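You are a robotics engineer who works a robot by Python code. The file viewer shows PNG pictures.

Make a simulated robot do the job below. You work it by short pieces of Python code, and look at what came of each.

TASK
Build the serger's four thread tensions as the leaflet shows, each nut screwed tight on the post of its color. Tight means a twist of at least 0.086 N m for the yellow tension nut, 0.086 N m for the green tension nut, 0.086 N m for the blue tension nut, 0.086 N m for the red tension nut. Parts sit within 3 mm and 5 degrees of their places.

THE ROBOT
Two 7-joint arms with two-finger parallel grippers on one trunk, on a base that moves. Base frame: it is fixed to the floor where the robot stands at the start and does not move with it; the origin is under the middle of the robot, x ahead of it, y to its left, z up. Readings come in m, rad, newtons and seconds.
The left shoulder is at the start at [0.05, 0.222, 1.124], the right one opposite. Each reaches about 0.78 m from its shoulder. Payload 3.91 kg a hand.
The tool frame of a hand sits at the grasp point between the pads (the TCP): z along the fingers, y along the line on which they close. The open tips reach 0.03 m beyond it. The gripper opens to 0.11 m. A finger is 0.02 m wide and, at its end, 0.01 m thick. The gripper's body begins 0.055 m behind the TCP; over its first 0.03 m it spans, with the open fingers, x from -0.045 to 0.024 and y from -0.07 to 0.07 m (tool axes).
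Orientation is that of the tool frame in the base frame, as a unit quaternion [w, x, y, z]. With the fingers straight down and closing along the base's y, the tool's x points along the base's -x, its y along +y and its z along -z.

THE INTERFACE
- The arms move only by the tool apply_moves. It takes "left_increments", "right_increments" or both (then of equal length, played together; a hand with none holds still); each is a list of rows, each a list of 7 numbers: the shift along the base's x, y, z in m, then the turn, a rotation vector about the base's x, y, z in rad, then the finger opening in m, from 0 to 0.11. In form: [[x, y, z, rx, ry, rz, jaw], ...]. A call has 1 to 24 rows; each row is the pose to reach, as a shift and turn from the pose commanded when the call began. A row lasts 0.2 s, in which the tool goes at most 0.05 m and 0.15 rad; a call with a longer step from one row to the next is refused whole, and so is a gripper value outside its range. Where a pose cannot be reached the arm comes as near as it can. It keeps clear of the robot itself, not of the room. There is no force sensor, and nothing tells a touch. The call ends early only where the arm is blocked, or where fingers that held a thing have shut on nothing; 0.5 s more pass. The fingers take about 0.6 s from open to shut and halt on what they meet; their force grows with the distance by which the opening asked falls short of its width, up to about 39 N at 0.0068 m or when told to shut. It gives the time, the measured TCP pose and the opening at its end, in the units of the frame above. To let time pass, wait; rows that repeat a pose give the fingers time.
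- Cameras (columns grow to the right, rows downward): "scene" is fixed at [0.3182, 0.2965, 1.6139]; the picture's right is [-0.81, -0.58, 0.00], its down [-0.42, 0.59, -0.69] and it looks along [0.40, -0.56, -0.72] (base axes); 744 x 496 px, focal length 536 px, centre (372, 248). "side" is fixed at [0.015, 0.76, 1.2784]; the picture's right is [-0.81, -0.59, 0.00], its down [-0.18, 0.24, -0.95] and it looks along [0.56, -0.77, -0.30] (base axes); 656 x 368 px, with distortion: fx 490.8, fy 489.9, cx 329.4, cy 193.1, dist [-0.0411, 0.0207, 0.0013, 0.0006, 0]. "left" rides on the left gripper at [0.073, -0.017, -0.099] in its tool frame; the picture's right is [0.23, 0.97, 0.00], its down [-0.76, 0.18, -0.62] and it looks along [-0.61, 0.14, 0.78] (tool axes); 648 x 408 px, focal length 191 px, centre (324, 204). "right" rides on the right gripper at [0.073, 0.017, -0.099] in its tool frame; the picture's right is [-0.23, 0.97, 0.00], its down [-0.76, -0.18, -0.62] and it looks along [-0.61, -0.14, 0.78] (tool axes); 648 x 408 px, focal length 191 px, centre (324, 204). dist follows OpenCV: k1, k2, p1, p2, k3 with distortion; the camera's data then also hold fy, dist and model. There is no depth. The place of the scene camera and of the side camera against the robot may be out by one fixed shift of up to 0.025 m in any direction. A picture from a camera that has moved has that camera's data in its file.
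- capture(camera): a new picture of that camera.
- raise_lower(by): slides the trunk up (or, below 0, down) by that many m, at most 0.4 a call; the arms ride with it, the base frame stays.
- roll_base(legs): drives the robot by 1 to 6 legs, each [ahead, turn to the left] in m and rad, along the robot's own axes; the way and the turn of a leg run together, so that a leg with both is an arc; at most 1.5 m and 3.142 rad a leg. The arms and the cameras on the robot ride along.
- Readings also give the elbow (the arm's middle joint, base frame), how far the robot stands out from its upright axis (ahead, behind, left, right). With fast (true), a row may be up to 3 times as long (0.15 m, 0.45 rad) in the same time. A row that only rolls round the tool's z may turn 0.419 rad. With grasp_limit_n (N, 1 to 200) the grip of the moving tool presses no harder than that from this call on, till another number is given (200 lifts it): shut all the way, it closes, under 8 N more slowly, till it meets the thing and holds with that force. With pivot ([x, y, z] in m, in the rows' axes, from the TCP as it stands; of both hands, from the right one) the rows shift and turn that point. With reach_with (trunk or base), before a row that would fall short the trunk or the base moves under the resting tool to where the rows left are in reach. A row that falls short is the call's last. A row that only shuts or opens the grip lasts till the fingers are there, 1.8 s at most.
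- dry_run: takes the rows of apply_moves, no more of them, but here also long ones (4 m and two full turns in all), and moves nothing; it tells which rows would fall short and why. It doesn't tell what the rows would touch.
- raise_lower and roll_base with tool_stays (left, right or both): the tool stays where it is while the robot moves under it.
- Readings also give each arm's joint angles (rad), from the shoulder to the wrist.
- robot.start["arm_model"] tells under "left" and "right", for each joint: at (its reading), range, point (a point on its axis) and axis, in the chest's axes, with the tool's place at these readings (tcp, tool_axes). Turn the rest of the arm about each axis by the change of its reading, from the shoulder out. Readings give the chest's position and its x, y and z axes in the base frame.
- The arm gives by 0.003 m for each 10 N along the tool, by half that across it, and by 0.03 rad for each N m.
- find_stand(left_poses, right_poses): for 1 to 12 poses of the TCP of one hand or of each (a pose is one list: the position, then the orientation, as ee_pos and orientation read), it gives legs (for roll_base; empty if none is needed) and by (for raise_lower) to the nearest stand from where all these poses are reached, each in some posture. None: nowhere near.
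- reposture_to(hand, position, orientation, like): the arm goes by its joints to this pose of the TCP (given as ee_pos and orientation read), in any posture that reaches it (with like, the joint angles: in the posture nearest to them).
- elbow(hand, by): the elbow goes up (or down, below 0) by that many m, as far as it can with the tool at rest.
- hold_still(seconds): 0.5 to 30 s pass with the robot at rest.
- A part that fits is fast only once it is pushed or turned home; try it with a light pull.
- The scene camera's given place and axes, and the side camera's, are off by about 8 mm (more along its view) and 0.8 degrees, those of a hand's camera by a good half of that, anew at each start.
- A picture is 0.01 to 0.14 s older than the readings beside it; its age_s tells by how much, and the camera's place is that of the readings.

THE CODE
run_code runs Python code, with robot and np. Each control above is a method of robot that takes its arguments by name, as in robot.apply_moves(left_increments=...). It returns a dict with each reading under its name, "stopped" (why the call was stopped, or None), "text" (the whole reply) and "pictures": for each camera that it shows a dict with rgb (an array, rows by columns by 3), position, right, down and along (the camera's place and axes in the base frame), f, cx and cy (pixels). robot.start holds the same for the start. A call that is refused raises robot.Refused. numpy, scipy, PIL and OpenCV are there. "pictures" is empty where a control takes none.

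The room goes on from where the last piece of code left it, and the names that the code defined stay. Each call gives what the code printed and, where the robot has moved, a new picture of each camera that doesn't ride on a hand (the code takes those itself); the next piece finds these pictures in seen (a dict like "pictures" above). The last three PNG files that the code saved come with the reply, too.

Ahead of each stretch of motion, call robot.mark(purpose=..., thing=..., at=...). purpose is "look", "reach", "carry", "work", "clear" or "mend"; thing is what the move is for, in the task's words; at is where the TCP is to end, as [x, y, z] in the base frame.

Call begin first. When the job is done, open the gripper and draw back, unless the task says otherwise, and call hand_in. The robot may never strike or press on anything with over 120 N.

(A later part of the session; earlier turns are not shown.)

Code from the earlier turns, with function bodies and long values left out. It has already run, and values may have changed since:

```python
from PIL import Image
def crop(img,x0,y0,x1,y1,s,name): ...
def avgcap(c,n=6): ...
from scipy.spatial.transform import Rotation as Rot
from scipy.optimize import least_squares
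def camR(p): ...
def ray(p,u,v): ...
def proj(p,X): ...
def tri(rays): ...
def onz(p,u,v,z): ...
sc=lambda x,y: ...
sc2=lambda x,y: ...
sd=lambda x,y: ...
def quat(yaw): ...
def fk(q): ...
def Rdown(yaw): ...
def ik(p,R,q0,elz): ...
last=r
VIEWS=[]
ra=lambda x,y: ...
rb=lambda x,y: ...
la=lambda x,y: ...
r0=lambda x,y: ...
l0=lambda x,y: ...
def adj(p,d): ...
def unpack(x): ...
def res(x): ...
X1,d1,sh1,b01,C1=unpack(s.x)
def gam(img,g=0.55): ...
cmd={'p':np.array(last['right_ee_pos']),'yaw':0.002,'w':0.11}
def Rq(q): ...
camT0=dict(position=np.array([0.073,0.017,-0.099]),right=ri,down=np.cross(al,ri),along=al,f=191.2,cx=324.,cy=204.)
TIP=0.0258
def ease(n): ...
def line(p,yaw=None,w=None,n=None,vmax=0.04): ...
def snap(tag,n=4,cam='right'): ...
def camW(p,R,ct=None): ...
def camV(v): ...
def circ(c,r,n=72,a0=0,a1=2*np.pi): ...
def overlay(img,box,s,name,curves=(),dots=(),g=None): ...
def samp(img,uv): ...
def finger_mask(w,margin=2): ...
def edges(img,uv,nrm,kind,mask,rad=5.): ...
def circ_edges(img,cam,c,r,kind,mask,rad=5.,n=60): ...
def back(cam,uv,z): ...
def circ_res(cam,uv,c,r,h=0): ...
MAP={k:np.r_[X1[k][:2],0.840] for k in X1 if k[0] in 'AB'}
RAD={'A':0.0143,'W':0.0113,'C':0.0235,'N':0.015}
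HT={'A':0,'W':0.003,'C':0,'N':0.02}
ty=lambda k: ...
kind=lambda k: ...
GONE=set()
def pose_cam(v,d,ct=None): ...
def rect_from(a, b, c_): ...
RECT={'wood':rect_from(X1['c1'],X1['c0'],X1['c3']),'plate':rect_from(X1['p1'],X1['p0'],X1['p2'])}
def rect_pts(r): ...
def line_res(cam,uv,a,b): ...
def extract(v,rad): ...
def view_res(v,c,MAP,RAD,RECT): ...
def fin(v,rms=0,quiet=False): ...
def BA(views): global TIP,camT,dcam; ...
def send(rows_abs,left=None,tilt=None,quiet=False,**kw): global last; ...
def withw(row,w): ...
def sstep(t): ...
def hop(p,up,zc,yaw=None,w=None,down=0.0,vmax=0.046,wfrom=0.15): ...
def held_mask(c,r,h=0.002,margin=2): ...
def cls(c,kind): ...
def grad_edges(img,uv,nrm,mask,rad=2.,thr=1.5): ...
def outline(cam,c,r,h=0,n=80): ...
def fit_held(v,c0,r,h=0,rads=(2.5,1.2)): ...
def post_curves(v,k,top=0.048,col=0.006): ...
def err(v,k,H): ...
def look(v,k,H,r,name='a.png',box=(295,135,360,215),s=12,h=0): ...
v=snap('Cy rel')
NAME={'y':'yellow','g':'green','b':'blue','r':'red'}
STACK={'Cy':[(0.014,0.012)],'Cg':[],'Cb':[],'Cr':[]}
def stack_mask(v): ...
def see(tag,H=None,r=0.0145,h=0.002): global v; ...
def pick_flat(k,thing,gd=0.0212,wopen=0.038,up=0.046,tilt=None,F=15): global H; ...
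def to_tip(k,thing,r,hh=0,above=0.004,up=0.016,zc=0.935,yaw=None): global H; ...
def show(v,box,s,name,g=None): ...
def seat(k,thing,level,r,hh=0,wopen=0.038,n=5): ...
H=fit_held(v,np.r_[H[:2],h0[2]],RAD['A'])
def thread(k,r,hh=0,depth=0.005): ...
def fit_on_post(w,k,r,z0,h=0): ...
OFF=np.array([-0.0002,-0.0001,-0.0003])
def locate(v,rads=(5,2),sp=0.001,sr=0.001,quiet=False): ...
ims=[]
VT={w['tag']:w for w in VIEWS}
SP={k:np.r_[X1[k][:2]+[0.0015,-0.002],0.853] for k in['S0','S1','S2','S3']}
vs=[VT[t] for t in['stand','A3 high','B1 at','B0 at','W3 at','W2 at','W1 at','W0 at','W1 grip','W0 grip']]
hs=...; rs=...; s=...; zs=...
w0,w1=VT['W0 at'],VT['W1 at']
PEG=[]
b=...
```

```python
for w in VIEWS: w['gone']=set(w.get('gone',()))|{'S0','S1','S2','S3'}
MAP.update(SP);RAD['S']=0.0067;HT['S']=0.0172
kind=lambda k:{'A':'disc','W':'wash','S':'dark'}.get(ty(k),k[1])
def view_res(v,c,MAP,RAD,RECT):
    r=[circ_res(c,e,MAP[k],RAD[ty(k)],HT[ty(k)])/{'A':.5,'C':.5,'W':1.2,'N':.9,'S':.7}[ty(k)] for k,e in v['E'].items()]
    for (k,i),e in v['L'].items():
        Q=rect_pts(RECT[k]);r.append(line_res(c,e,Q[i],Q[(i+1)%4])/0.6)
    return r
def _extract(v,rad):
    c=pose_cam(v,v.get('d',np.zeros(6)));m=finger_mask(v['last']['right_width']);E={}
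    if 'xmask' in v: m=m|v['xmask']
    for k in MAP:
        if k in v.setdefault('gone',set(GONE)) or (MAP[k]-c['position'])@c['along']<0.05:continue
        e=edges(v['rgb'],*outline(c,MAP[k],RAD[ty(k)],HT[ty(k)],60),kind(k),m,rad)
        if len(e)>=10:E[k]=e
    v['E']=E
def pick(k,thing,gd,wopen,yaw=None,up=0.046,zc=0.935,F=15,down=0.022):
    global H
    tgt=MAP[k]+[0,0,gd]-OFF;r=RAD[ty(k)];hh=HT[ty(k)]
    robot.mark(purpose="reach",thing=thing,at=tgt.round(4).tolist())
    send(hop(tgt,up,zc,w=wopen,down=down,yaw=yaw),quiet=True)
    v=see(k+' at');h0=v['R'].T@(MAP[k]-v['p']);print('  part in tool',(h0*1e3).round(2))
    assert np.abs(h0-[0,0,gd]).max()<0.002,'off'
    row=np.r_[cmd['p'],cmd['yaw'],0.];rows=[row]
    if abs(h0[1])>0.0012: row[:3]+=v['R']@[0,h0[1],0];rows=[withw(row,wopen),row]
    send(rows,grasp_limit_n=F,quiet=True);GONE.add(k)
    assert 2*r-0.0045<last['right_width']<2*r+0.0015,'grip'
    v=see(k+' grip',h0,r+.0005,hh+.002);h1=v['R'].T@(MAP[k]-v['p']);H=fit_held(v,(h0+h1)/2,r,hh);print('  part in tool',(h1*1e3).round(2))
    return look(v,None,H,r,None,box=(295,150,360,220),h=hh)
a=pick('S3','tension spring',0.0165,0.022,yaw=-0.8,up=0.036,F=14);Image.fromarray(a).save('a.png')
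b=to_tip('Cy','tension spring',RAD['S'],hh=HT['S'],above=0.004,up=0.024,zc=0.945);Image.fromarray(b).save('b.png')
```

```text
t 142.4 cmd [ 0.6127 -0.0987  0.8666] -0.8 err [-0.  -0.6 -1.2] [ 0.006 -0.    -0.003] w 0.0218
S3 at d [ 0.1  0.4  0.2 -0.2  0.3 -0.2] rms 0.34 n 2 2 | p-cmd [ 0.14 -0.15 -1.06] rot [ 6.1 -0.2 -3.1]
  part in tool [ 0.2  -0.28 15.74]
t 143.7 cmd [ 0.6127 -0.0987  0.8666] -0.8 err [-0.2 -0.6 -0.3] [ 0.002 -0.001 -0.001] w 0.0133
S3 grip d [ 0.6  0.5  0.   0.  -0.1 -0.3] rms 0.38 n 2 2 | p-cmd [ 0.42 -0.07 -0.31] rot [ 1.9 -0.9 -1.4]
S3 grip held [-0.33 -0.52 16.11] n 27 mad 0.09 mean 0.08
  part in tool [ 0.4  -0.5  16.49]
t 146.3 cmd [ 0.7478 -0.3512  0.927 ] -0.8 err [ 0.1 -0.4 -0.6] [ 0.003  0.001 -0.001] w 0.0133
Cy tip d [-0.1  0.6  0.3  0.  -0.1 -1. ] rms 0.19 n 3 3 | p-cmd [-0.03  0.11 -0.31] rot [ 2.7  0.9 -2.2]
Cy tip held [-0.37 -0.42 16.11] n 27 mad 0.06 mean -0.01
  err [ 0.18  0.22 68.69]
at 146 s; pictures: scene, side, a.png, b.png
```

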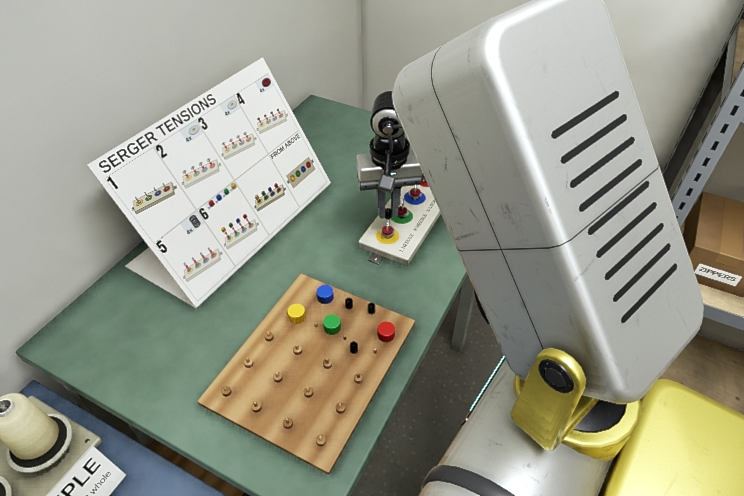

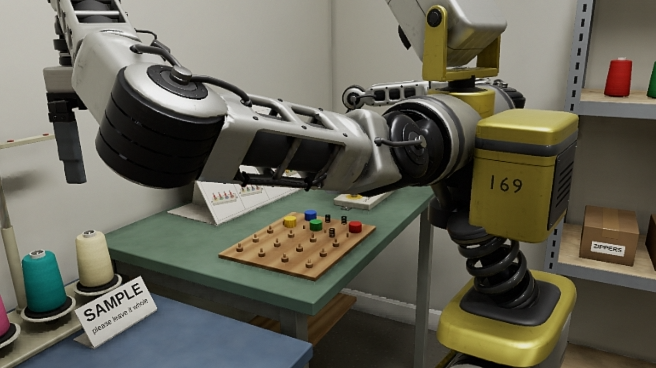

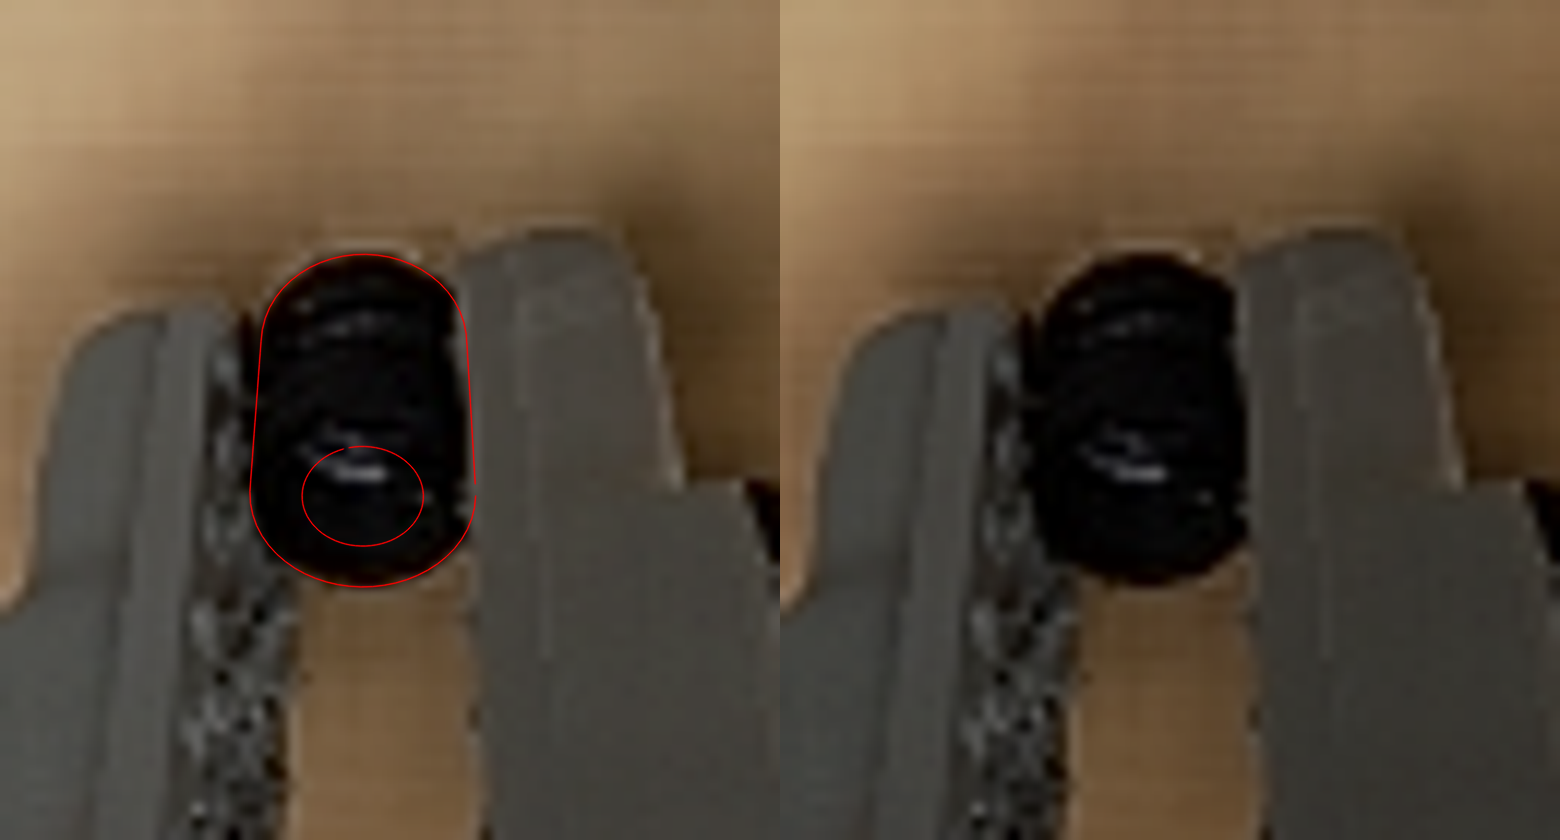

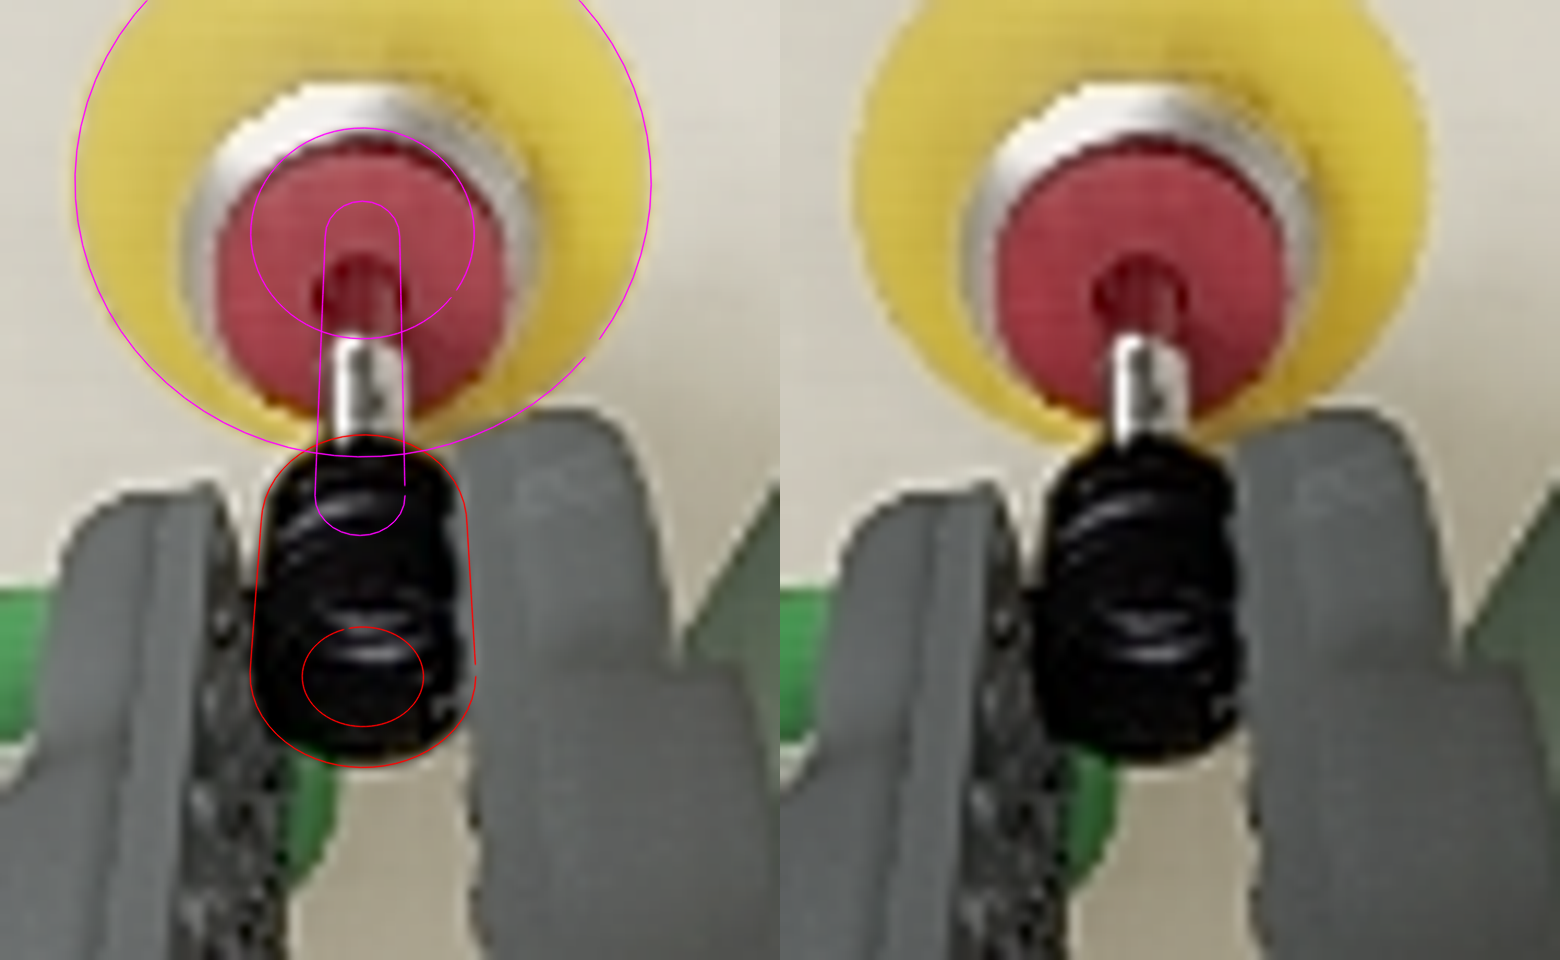

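```python
thread('Cy',RAD['S'],HT['S'],0.006);c=seat('Cy','tension spring',0.0355,RAD['S'],HT['S'],wopen=0.022,n=4);fit_on_post(v,'Cy',RAD['S'],0.0345,HT['S'])
Image.fromarray(np.hstack([overlay(w['rgb'],(295,140,360,220),12,None,g=0.6) for w in VIEWS[-2:]])).save('c.png')
```

```text
t 147.2 cmd [ 0.7477 -0.3513  0.917 ] -0.8 err [-0.9  0.3  0.2] [ 0.002 -0.001 -0.003] w 0.0133
Cy in d [ 0.9 -0.1 -1.   0.  -0.  -0.5] rms 0.18 n 2 3 | p-cmd [-0.04  0.16 -0.75] rot [ 1.9 -0.8 -3.5]
Cy in held [-0.32 -0.45 16.11] n 27 mad 0.07 mean 0.0
  err [ 0.07  0.11 58.25]
t 148.3 cmd [ 0.7477 -0.3514  0.8942] -0.8 err [ 0.8 -0.8 -0.3] [ 0.002 -0.001 -0.003] w 0.0133
Cy down d [-0.4  0.  -0.4 -0.   0.  -0.4] rms 0.16 n 1 3 | p-cmd [ 0.41 -0.8  -0.73] rot [ 1.8 -0.8 -3.4]
Cy down held [-0.21 -0.48 16.11] n 25 mad 0.13 mean 0.02
  err [ 0.49 -0.91 35.52]
t 148.9 cmd [ 0.7477 -0.3514  0.8942] -0.8 err [ 0.8 -0.8 -0.3] [ 0.002 -0.001 -0.003] w 0.0221
Cy rel d [-0.4  0.  -0.4 -0.   0.  -0.4] rms 0.16 n 2 3 | p-cmd [ 0.4  -0.82 -0.75] rot [ 1.8 -0.8 -3.4]
Cy rel level,side mm [36.51  0.22]
at 149 s; pictures: scene, side, c.png
```

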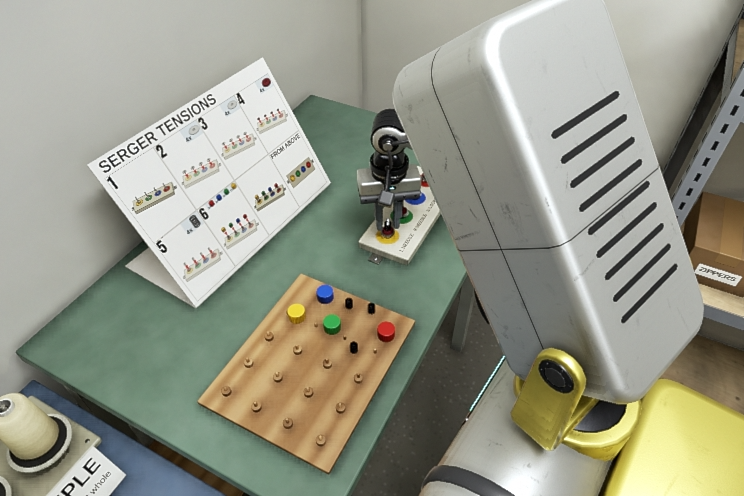

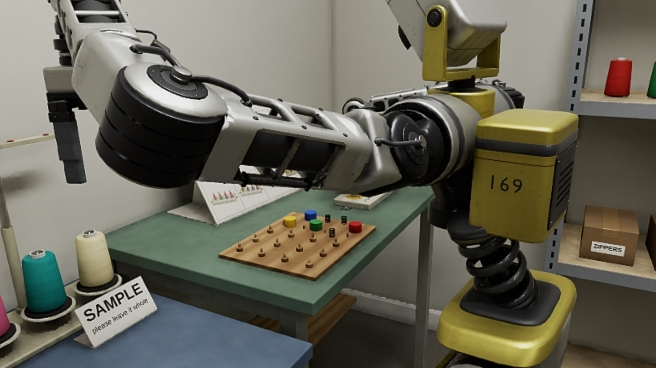

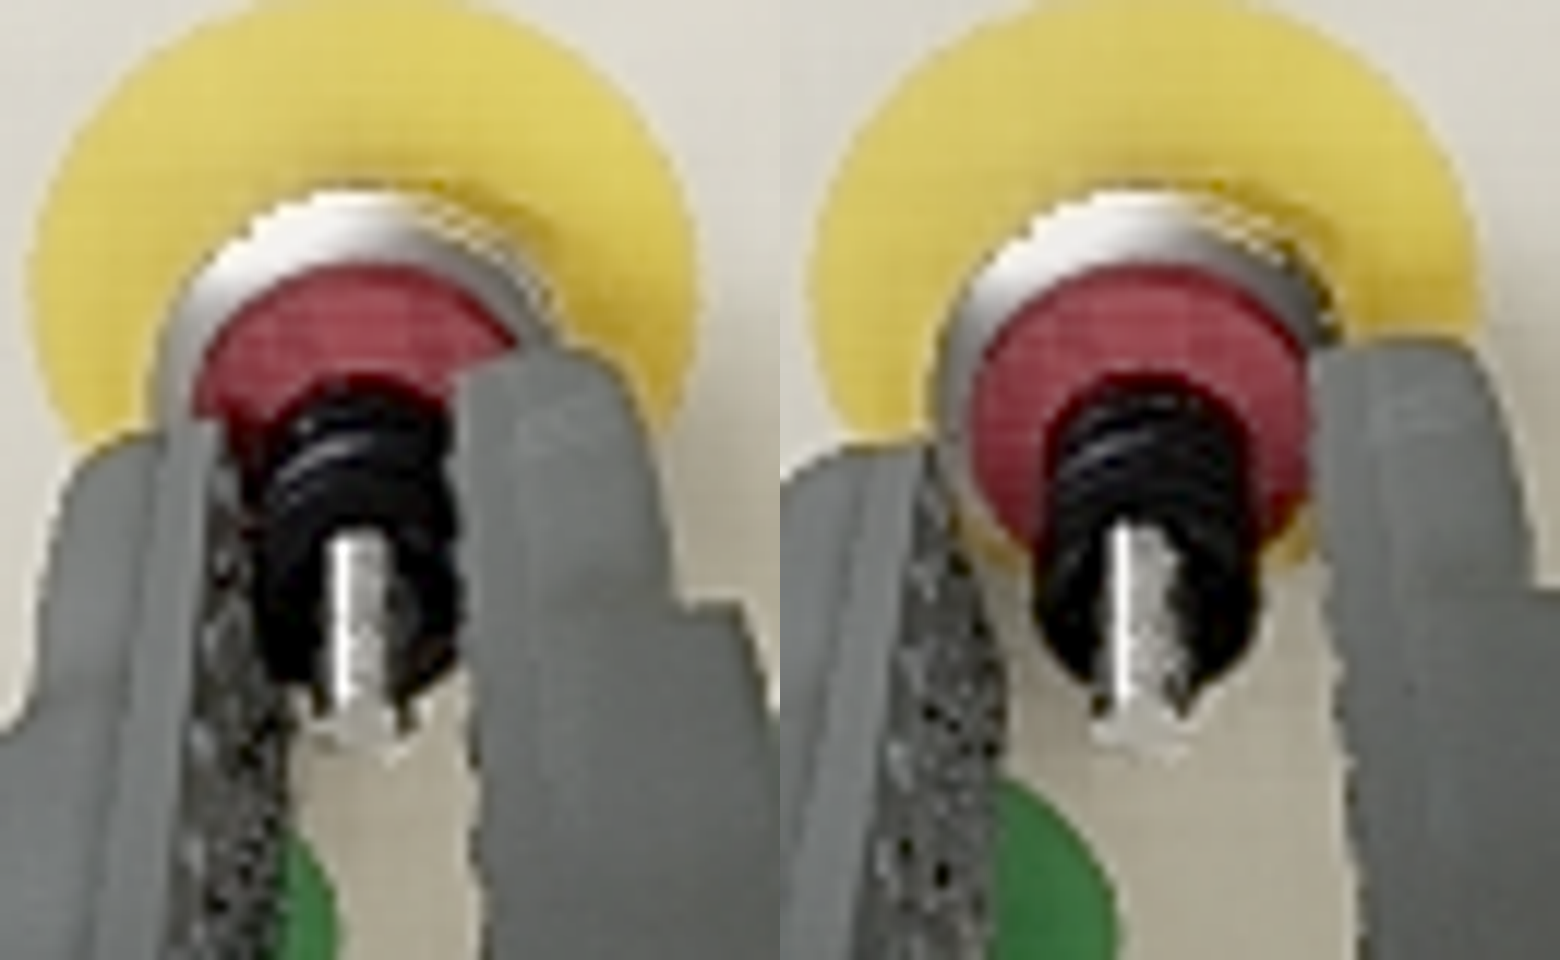

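```python
def seat1(k,thing,level,r,hh,wopen):
    e=err(v,k,H);assert np.hypot(*e[:2])<0.0012
    e=e-0.35*(v['p']-cmd['p']-OFF);tgt=cmd['p']-e+[0,0,level];z0=cmd['p'][2]
    rows=[np.r_[tgt[:2],z0+(tgt[2]-z0)*f,cmd['yaw'],cmd['w']] for f in[.06,.18,.38,.66,.9,1]]
    send(rows,quiet=True)
    see(k+' down',H,r+.0005,hh+.002);h=fit_held(v,H,r,hh);e=err(v,k,H);print('  err',(e*1e3).round(2))
    assert abs(h[0]-H[0])<0.0007 and e[2]<level+0.0015,'not threaded'
    robot.mark(purpose="clear",thing=f"{thing} on the {NAME[k[1]]} post",at=cmd['p'].round(4).tolist())
    send([withw(rows[-1],wopen)],quiet=True);STACK[k].append((r,level+0.0015))
    see(k+' rel');return overlay(v['rgb'],(295,140,360,220),8,None,g=0.6)
ims=[]
for s_,k in[('S2','Cg'),('S1','Cb'),('S0','Cr')]:
    a=pick(s_,'tension spring',0.0165,0.022,up=0.024,F=14);Image.fromarray(a).save('a.png')
    b=to_tip(k,'tension spring',RAD['S'],hh=HT['S'],above=0.004,up=0.024,zc=0.945);Image.fromarray(b).save('a.png')
    ims.append(seat1(k,'tension spring',0.0355,RAD['S'],HT['S'],0.022));fit_on_post(v,k,RAD['S'],0.035,HT['S'])
Image.fromarray(np.hstack(ims)).save('c.png')
VT={w['tag']:w for w in VIEWS}
show(VT['S0 at'],(100,0,560,280),3,'a.png',g=0.7);_=show(VT['S2 at'],(180,100,640,290),3,'b.png',g=0.7)
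```

```text
t 151.6 cmd [ 0.6442 -0.1008  0.8666] -0.8 err [ 1.1 -0.4 -0.6] [ 0.002 -0.001 -0.003] w 0.0221
S2 at d [-0.9  0.6  0.3 -0.1 -0.1  0. ] rms 0.26 n 4 3 | p-cmd [ 0.12  0.16 -0.29] rot [ 1.7 -0.9 -2.9]
  part in tool [ 0.03 -0.44 16.51]
t 152.8 cmd [ 0.6442 -0.1008  0.8666] -0.8 err [ 0.5 -0.8  1. ] [ 0.002 -0.001 -0.003] w 0.0135
S2 grip d [-0.2  0.9 -0.6 -0.1 -0.   0.1] rms 0.3 n 2 3 | p-cmd [0.23 0.09 0.43] rot [ 1.8 -0.8 -2.9]
S2 grip held [ 0.08 -0.37 16.87] n 29 mad 0.09 mean 0.04
  part in tool [ 0.15 -0.47 17.23]
t 155.7 cmd [ 0.757  -0.4168  0.9277] -0.8 err [-0.4 -1.2 -0.2] [ 0.002 -0.001 -0.003] w 0.0135
Cg tip d [ 0.2  0.4 -0.1 -0.1 -0.  -0.6] rms 0.18 n 3 4 | p-cmd [-0.24 -0.78 -0.31] rot [ 1.8 -0.8 -3.6]
Cg tip held [-0.07 -0.32 16.87] n 29 mad 0.12 mean -0.01
  err [ 0.07 -0.76 68.69]
t 157.1 cmd [ 0.7569 -0.4163  0.8945] -0.8 err [-0.7 -0.3 -1. ] [ 0.002 -0.001 -0.003] w 0.0135
Cg down d [ 0.4 -0.1  0.6  0.3 -0.  -0.8] rms 0.16 n 2 4 | p-cmd [-0.28 -0.33 -0.42] rot [ 2.1 -0.8 -3.7]
Cg down held [ 0.22 -0.32 16.87] n 23 mad 0.23 mean 0.08
  err [-0.05  0.22 35.38]
t 157.7 cmd [ 0.7569 -0.4163  0.8945] -0.8 err [-0.7 -0.3 -1.1] [ 0.     0.    -0.003] w 0.0223
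Cg rel d [ 0.5  0.1  0.7  0.5 -0.  -0.8] rms 0.17 n 3 4 | p-cmd [-0.23 -0.23 -0.4 ] rot [ 0.5 -0.  -3.7]
Cg rel level,side mm [34.77  0.23]
t 160.1 cmd [ 0.6677 -0.1841  0.8666] -0.8 err [-0.4  1.1  0.1] [ 0.001  0.002 -0.003] w 0.0223
S1 at d [ 0.5  0.4 -0.2  0.4 -0.5 -0.5] rms 0.37 n 6 3 | p-cmd [ 0.13  1.52 -0.09] rot [ 1.2  1.4 -3.5]
  part in tool [-0.97 -1.36 16.71]
t 161.3 cmd [ 0.6667 -0.1851  0.8666] -0.8 err [-0.3  0.8 -0.2] [ 0.001 -0.003 -0.004] w 0.0128
S1 grip d [ 0.2  0.3  0.9  0.2  0.3 -0.1] rms 0.35 n 5 3 | p-cmd [-0.1  1.1  0.7] rot [ 1.2 -2.3 -3.8]
S1 grip held [-0.98 -0.55 17.11] n 28 mad 0.15 mean -0.03
  part in tool [-0.78  0.42 17.5 ]
t 164.0 cmd [ 0.7654 -0.4813  0.928 ] -0.8 err [-0.8  0.1 -0.9] [ 0.     0.    -0.004] w 0.0127
Cb tip d [ 0.4 -0.1 -0.3  0.1  0.  -0.1] rms 0.21 n 3 3 | p-cmd [-0.4  -0.01 -1.18] rot [ 0.1  0.  -3.8]
Cb tip held [-0.94 -0.33 17.11] n 27 mad 0.11 mean -0.08
  err [-0.23  0.11 67.82]
t 165.5 cmd [ 0.7656 -0.4813  0.8953] -0.8 err [-1.2 -0.7 -0.7] [ 0.001 -0.003 -0.006] w 0.0127
Cb down d [ 0.4  0.   0.   0.   0.  -0.2] rms 0.13 n 2 3 | p-cmd [-0.74 -0.64 -0.72] rot [ 1.1 -2.6 -5.8]
Cb down held [-1.02 -0.49 17.11] n 22 mad 0.19 mean 0.16
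  err [-0.37 -0.58 35.65]
t 166.1 cmd [ 0.7656 -0.4813  0.8953] -0.8 err [-1.2 -0.7 -0.7] [ 0.001 -0.003 -0.006] w 0.0216
Cb rel d [ 0.4  0.1  0.   0.   0.  -0.2] rms 0.14 n 3 3 | p-cmd [-0.71 -0.6  -0.69] rot [ 1.1 -2.6 -5.8]
Cb rel level,side mm [35.85 -0.22]
t 169.0 cmd [ 0.7071 -0.17    0.8666] -0.8 err [-0.2 -0.3 -1.1] [-0.001 -0.002 -0.006] w 0.0216
S0 at d [ 0.2  0.9  0.6 -0.   0.6  0.4] rms 0.36 n 5 3 | p-cmd [-0.09  0.62 -0.48] rot [-0.8 -1.3 -5.2]
  part in tool [-0.42 -0.58 16.32]
t 170.1 cmd [ 0.7071 -0.17    0.8666] -0.8 err [ 1.7 -0.5 -0.3] [ 0.     0.    -0.006] w 0.0126
S0 grip d [-1.1  1.5  0.3 -0.1  0.3  0.4] rms 0.42 n 4 3 | p-cmd [ 0.59  0.96 -0.03] rot [-0.1  0.3 -5.2]
S0 grip held [-0.64 -0.65 16.55] n 26 mad 0.12 mean 0.07
  part in tool [-0.22 -1.3  16.77]
t 173.0 cmd [ 0.7748 -0.5468  0.9274] -0.8 err [ 0.2 -1.2 -1. ] [ 0.001 -0.003 -0.006] w 0.0126
Cr tip d [-0.8  0.2 -0.3 -0.3  0.2  0.2] rms 0.27 n 2 3 | p-cmd [-0.59 -0.95 -1.29] rot [ 0.7 -2.4 -5.4]
Cr tip held [-0.66 -0.49 16.55] n 27 mad 0.12 mean -0.04
  err [-0.34 -0.85 67.71]
t 174.5 cmd [ 0.775  -0.5463  0.8948] -0.8 err [-0.7  1.   0.1] [ 0.001 -0.003 -0.006] w 0.0126
Cr down d [ 0.8 -0.8 -0.4 -0.1  0.1 -0.1] rms 0.14 n 2 3 | p-cmd [ 0.17  0.17 -0.37] rot [ 1.  -2.6 -5.7]
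Cr down held [-0.56 -0.62 16.55] n 23 mad 0.12 mean 0.02
  err [ 0.62  0.83 36.07]
t 175.1 cmd [ 0.775  -0.5463  0.8948] -0.8 err [-0.5  1.1  0.1] [ 0.001 -0.003 -0.006] w 0.0218
Cr rel d [ 0.8 -0.8 -0.5 -0.1  0.  -0.1] rms 0.14 n 2 3 | p-cmd [ 0.32  0.3  -0.45] rot [ 1.  -2.6 -5.6]
Cr rel level,side mm [34.59  1.13]
at 175 s; pictures: scene, side, c.png, a.png, b.png
```

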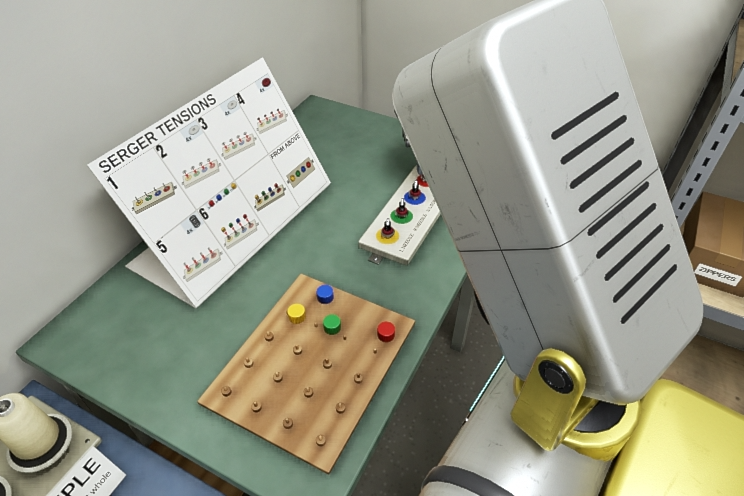

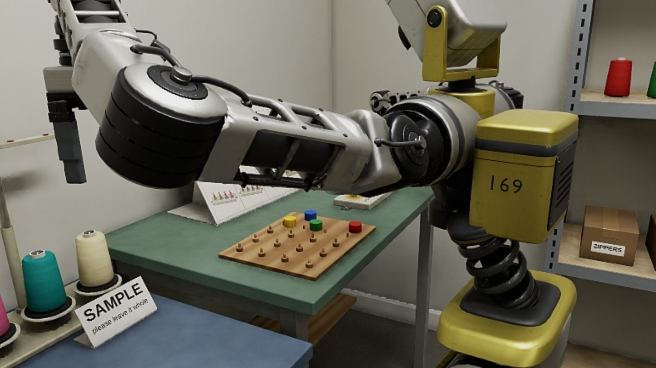

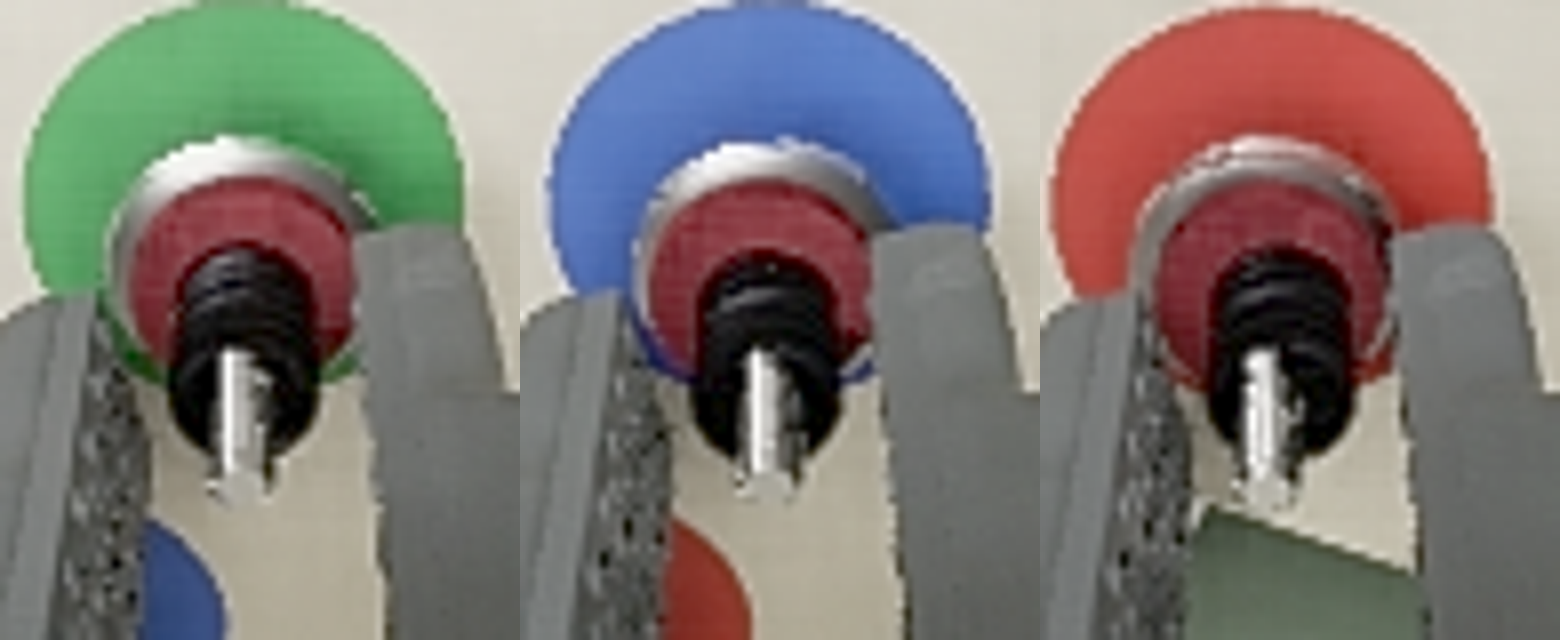

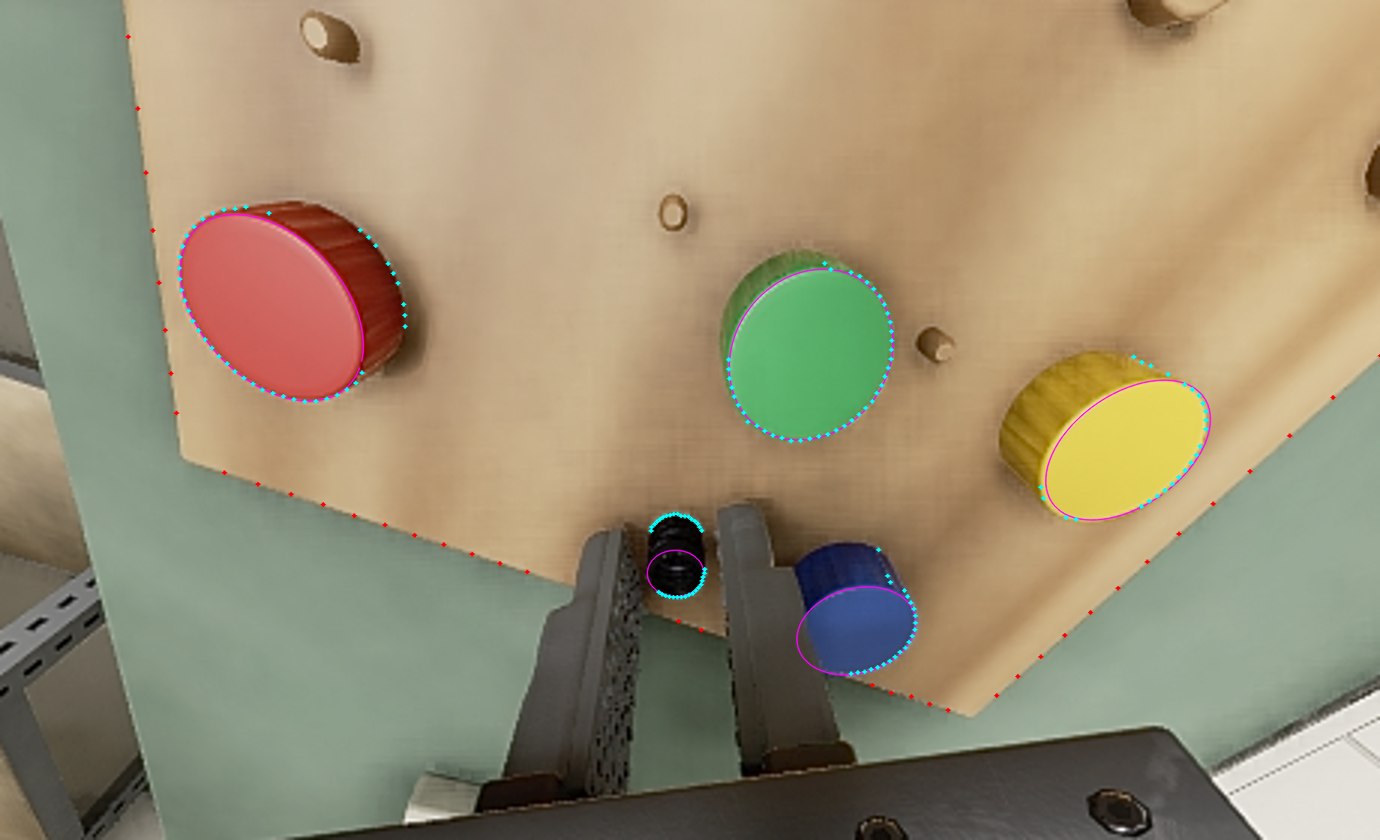

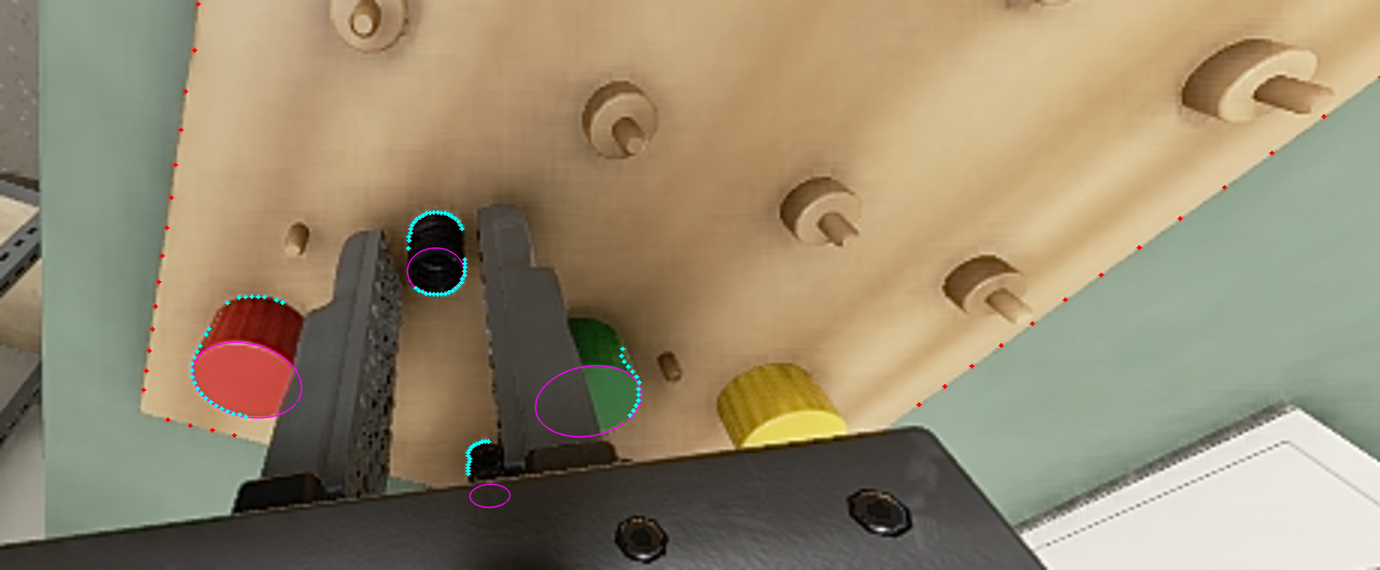

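```python
NK=['Ny','Ng','Nb','Nr'];vs=[VT[t] for t in['stand','W1 at','W0 at','S3 at','S2 at','S1 at','S0 at','S1 grip','S0 grip']]
for it in range(2):
    EE=[]
    for w in vs:
        m=finger_mask(w['last']['right_width'],3);m[:3]=1;m[:,:3]=1;m[:,-3:]=1
        for i,k in enumerate(NK):
            uv,nr=outline(w['cam'],MAP[k],RAD['N'],HT['N'],60);ok=(uv[:,0]>6)&(uv[:,0]<640)&(uv[:,1]>6)&(uv[:,1]<400)
            if ok.sum()<8:continue
            e=grad_edges(w['rgb'],uv[ok],nr[ok],m,2)
            if len(e)>8:EE.append((w,i,e))
    f=lambda x:np.concatenate([circ_res(w['cam'],e,np.r_[x[2*i:2*i+2],x[8]],x[9],x[10])/.4 for w,i,e in EE])
    s=least_squares(f,np.r_[np.concatenate([MAP[k][:2] for k in NK]),MAP['Ny'][2],RAD['N'],HT['N']],loss='cauchy',x_scale=1e-3)
    for i,k in enumerate(NK):MAP[k]=np.r_[s.x[2*i:2*i+2],s.x[8]]
    RAD['N'],HT['N']=s.x[9:]
    for w in vs: locate(w,rads=(2,),quiet=it==0)
print({k:MAP[k] for k in NK},RAD['N'],HT['N'],np.median(np.abs(s.fun))*.4)
# how fine is the orientation in the picture data?
R0=camR(camT0)
for w in VIEWS[-14:]:
    Rt=camR(w)@R0.T;q=np.array(w['last']['right_joint angles']);pk,Rk,_=fk(q)
    print(w['tag'],(Rot.from_matrix(Rt@Rdown(w['cmd']['yaw']).T).as_rotvec()*1e3).round(1),(Rot.from_matrix(w['R']@Rdown(w['cmd']['yaw']).T).as_rotvec()*1e3).round(1),'fk',(Rot.from_matrix(Rk@Rdown(w['cmd']['yaw']).T).as_rotvec()*1e3).round(1),((pk+[0.2768,0,w['last']['chest position'][2]]-w['p'])*1e3).round(1))
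w=VT['S0 at'];_=overlay(w['rgb'],(330,70,515,235),8,'a.png',curves=[(outline(w['cam'],MAP[k],RAD['N'],HT['N'])[0],(0,255,255)) for k in NK],g=0.8)
```

```text
stand d [-0.7 -0.2  0.2  0.1  1.1 -0.7] rms 0.32 n 20 7 | p-cmd [-0.72 -0.17  0.2 ] rot [ 0.1 -0.9 -2.7]
W1 at d [-0.1  0.3  0.9 -0.5  2.   0.5] rms 0.32 n 3 3 | p-cmd [-0.74  0.2   0.11] rot [ 0.3 -0.7 -1.1]
W0 at d [-1.4  0.2  0.1  0.3  0.1 -0.2] rms 0.21 n 3 3 | p-cmd [-0.38 -0.13 -0.31] rot [-2.4 -0.6 -0.8]
S3 at d [ 0.2  0.4  0.2 -0.2  0.3 -0.2] rms 0.34 n 2 2 | p-cmd [ 0.14 -0.15 -1.06] rot [ 6.1 -0.2 -3.1]
S2 at d [-1.   0.5  0.3 -0.1 -0.1 -0.1] rms 0.21 n 4 3 | p-cmd [ 0.08  0.14 -0.28] rot [ 1.7 -0.9 -3.1]
S1 at d [ 0.4  0.3 -0.3  0.3 -0.5 -0.4] rms 0.3 n 6 3 | p-cmd [ 0.01  1.44 -0.19] rot [ 1.   1.3 -3.4]
S0 at d [-0.   0.8  0.6  0.   0.5  0.3] rms 0.32 n 5 3 | p-cmd [-0.26  0.51 -0.54] rot [-0.8 -1.4 -5.3]
S1 grip d [ 0.1  0.2  0.8 -0.   0.4  0.1] rms 0.3 n 5 3 | p-cmd [-0.24  1.03  0.6 ] rot [ 1.  -2.3 -3.6]
S0 grip d [-1.3  1.4  0.2  0.  -0.   0.3] rms 0.31 n 4 3 | p-cmd [ 0.37  0.84 -0.09] rot [ 0.  -0.  -5.3]
{'Ny': array([ 0.7677, -0.0983,  0.8516]), 'Ng': array([ 0.7026, -0.1161,  0.8516]), 'Nb': array([ 0.7543, -0.161 ,  0.8516]), 'Nr': array([ 0.6179, -0.1577,  0.8516])} 0.014920645841585367 0.01910094660366027 0.17249935850869888
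S2 grip [ 1.7 -2.6 -2.7] [ 1.8 -0.8 -2.9] fk [ 0.3 -2.1 -5.8] [-0.9 -1.2 -0. ]
Cg tip [ 1.3 -2.1 -3.4] [ 1.8 -0.8 -3.6] fk [ 1.2 -2.9 -4.6] [-1.2 -0.7  1.7]
Cg down [-0.8 -2.5 -2.4] [ 2.1 -0.8 -3.7] fk [ 0.1 -1.5 -5. ] [-1.3 -0.8  1.9]
Cg rel [-0.9 -2.4 -2.3] [ 0.5 -0.  -3.7] fk [ 0.1 -1.5 -5. ] [-1.4 -0.9  1.8]
S1 at [-1.5 -0.1 -4.4] [ 1.   1.3 -3.4] fk [-0.   1.1 -4.2] [-1.4 -1.3  0.9]
S1 grip [ 0.2 -2.7 -6.5] [ 1.  -2.3 -3.6] fk [-1.1 -0.6 -6. ] [-1.3 -1.5  0.9]
Cb tip [ 0.6 -1.6 -3.6] [ 0.1  0.  -3.8] fk [ 0.   1.3 -3.8] [-1.5 -0.8  1.2]
Cb down [-1.   0.5 -4. ] [ 1.1 -2.6 -5.8] fk [-0.3 -1.5 -6. ] [-1.3 -1.   1.8]
Cb rel [-1.   0.3 -4. ] [ 1.1 -2.6 -5.8] fk [-0.3 -1.5 -6. ] [-1.3 -1.1  1.7]
S0 at [-1.6 -1.  -4.2] [-0.8 -1.4 -5.3] fk [-1.6  0.3 -5.7] [-1.1 -1.5  0.7]
S0 grip [-0.2 -1.5 -4.1] [ 0.  -0.  -5.3] fk [-0.7  0.1 -7.8] [-1.2 -1.9  0.6]
Cr tip [ 1.2 -1.9 -4. ] [ 0.7 -2.4 -5.4] fk [ 1.4  1.2 -5.8] [-1.6 -0.7  0.7]
Cr down [ 1. -0. -6.] [ 1.  -2.6 -5.7] fk [ 0.9 -1.6 -6.1] [-1.1 -0.5  2. ]
Cr rel [ 1.  -0.2 -5.7] [ 1.  -2.6 -5.6] fk [ 0.4 -3.5 -6.1] [-0.9 -0.7  2.1]
at 175 s; pictures: a.png
```

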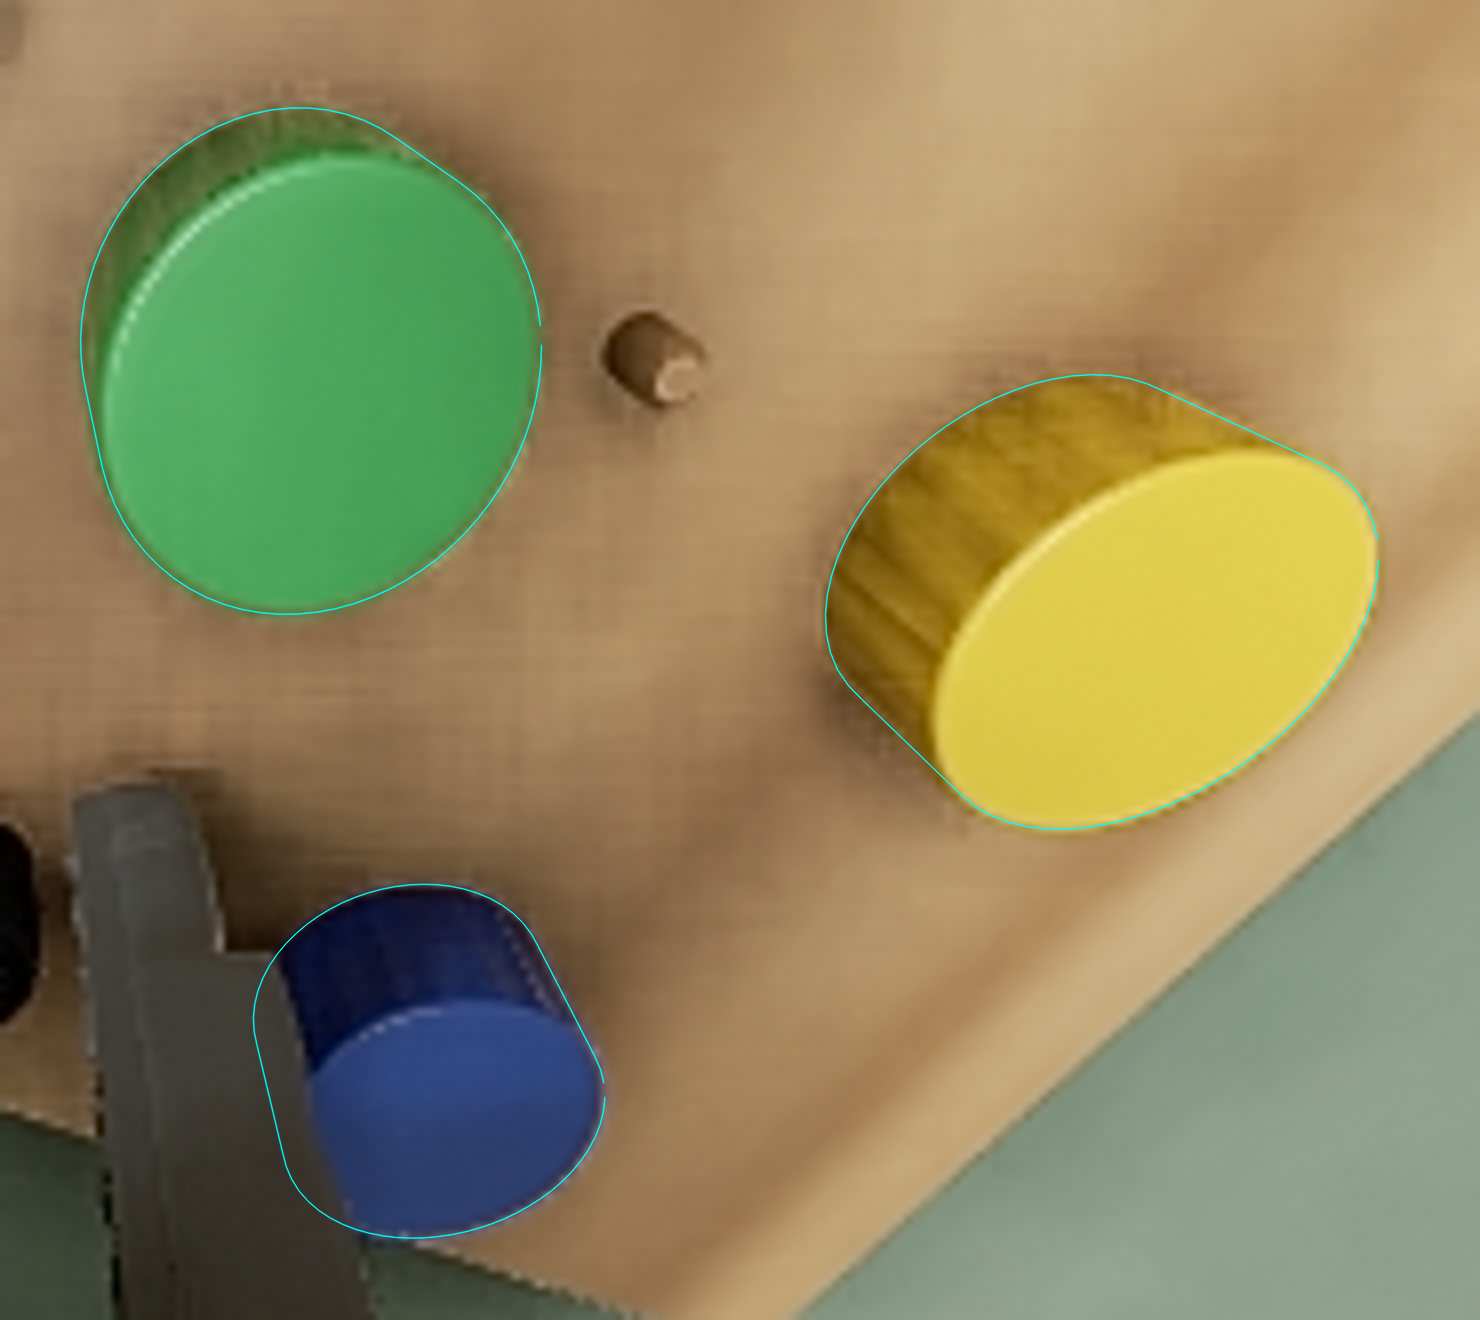

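```python
a=pick('Ny','yellow tension nut',0.010,0.040,yaw=0.15,up=0.024,F=12,down=0.026);Image.fromarray(a).save('a.png')
b=to_tip('Cy','yellow tension nut',RAD['N'],hh=HT['N'],above=0.0035,up=0.026,zc=0.942);Image.fromarray(b).save('b.png')
print(last['text'])
```

```text
t 178.5 cmd [ 0.7679 -0.0982  0.8619] 0.15 err [0.5 1.6 0.1] [-0.004  0.004  0.   ] w 0.0399
Ny at d [-1.4 -1.2 -0.3  0.1  0.5 -0.5] rms 0.34 n 4 5 | p-cmd [-0.97  0.4  -0.23] rot [-4.2  4.2 -0.3]
  part in tool [-0.73 -0.58 10.07]
t 179.7 cmd [ 0.7679 -0.0982  0.8619] 0.15 err [-0.2  1.5  0.7] [-0.004  0.002  0.   ] w 0.0293
Ny grip d [-0.8 -1.1 -0.3  0.1  0.7 -0.4] rms 0.41 n 3 5 | p-cmd [-1.05  0.36  0.35] rot [-4.   2.3 -0.3]
Ny grip held [-0.85 -0.31 10.36] n 46 mad 0.15 mean 0.06
  part in tool [-0.8  -0.55 10.65]
t 182.1 cmd [ 0.7468 -0.3516  0.9226] 0.15 err [ 1.4 -1.   0.9] [-0.004  0.002  0.   ] w 0.0293
Cy tip d [-1.7 -0.8 -0.2  5.6  0.3  1.7] rms 0.5 n 6 6 | p-cmd [-0.3  -1.85  0.68] rot [1.4 2.  1.9]
Cy tip held [-0.54 -0.15 10.36] n 47 mad 0.14 mean -0.13
  err [-0.44 -1.78 71.08]
clock: 182.1
left_ee_pos: [0.6191, 0.4277, 1.1391]
left_orientation: [0.0, -0.249, 0.968, -0.002]
left_width: 0.1098
left_joint angles: [2.721, 1.328, -2.211, 1.724, -1.243, 2.012, -2.255]
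left_elbow: [0.3744, 0.5087, 1.2013]
right_ee_pos: [0.7482, -0.3526, 0.9235]
right_orientation: [-0.001, -0.075, 0.997, -0.002]
right_width: 0.0293
right_joint angles: [1.7, 1.068, -1.787, 1.585, -1.511, 1.471, -2.784]
right_elbow: [0.4903, -0.4749, 1.144]
right joints allow a turn about the tool's z of: [5.76, -0.175]
trunk travel left (down, up): [-0.366, 0.116]
robot x, y, heading: [0.2765, 0.0016, 0.003]
stands out: [0.516, 0.293, 0.569, 0.538]
chest position: [0.2772, 0.0007, 1.1244]
chest axes: [[1.0, 0.001, 0.0], [-0.001, 1.0, 0.0], [0.0, 0.0, 1.0]]
at 182 s; pictures: scene, side, a.png, b.png
```

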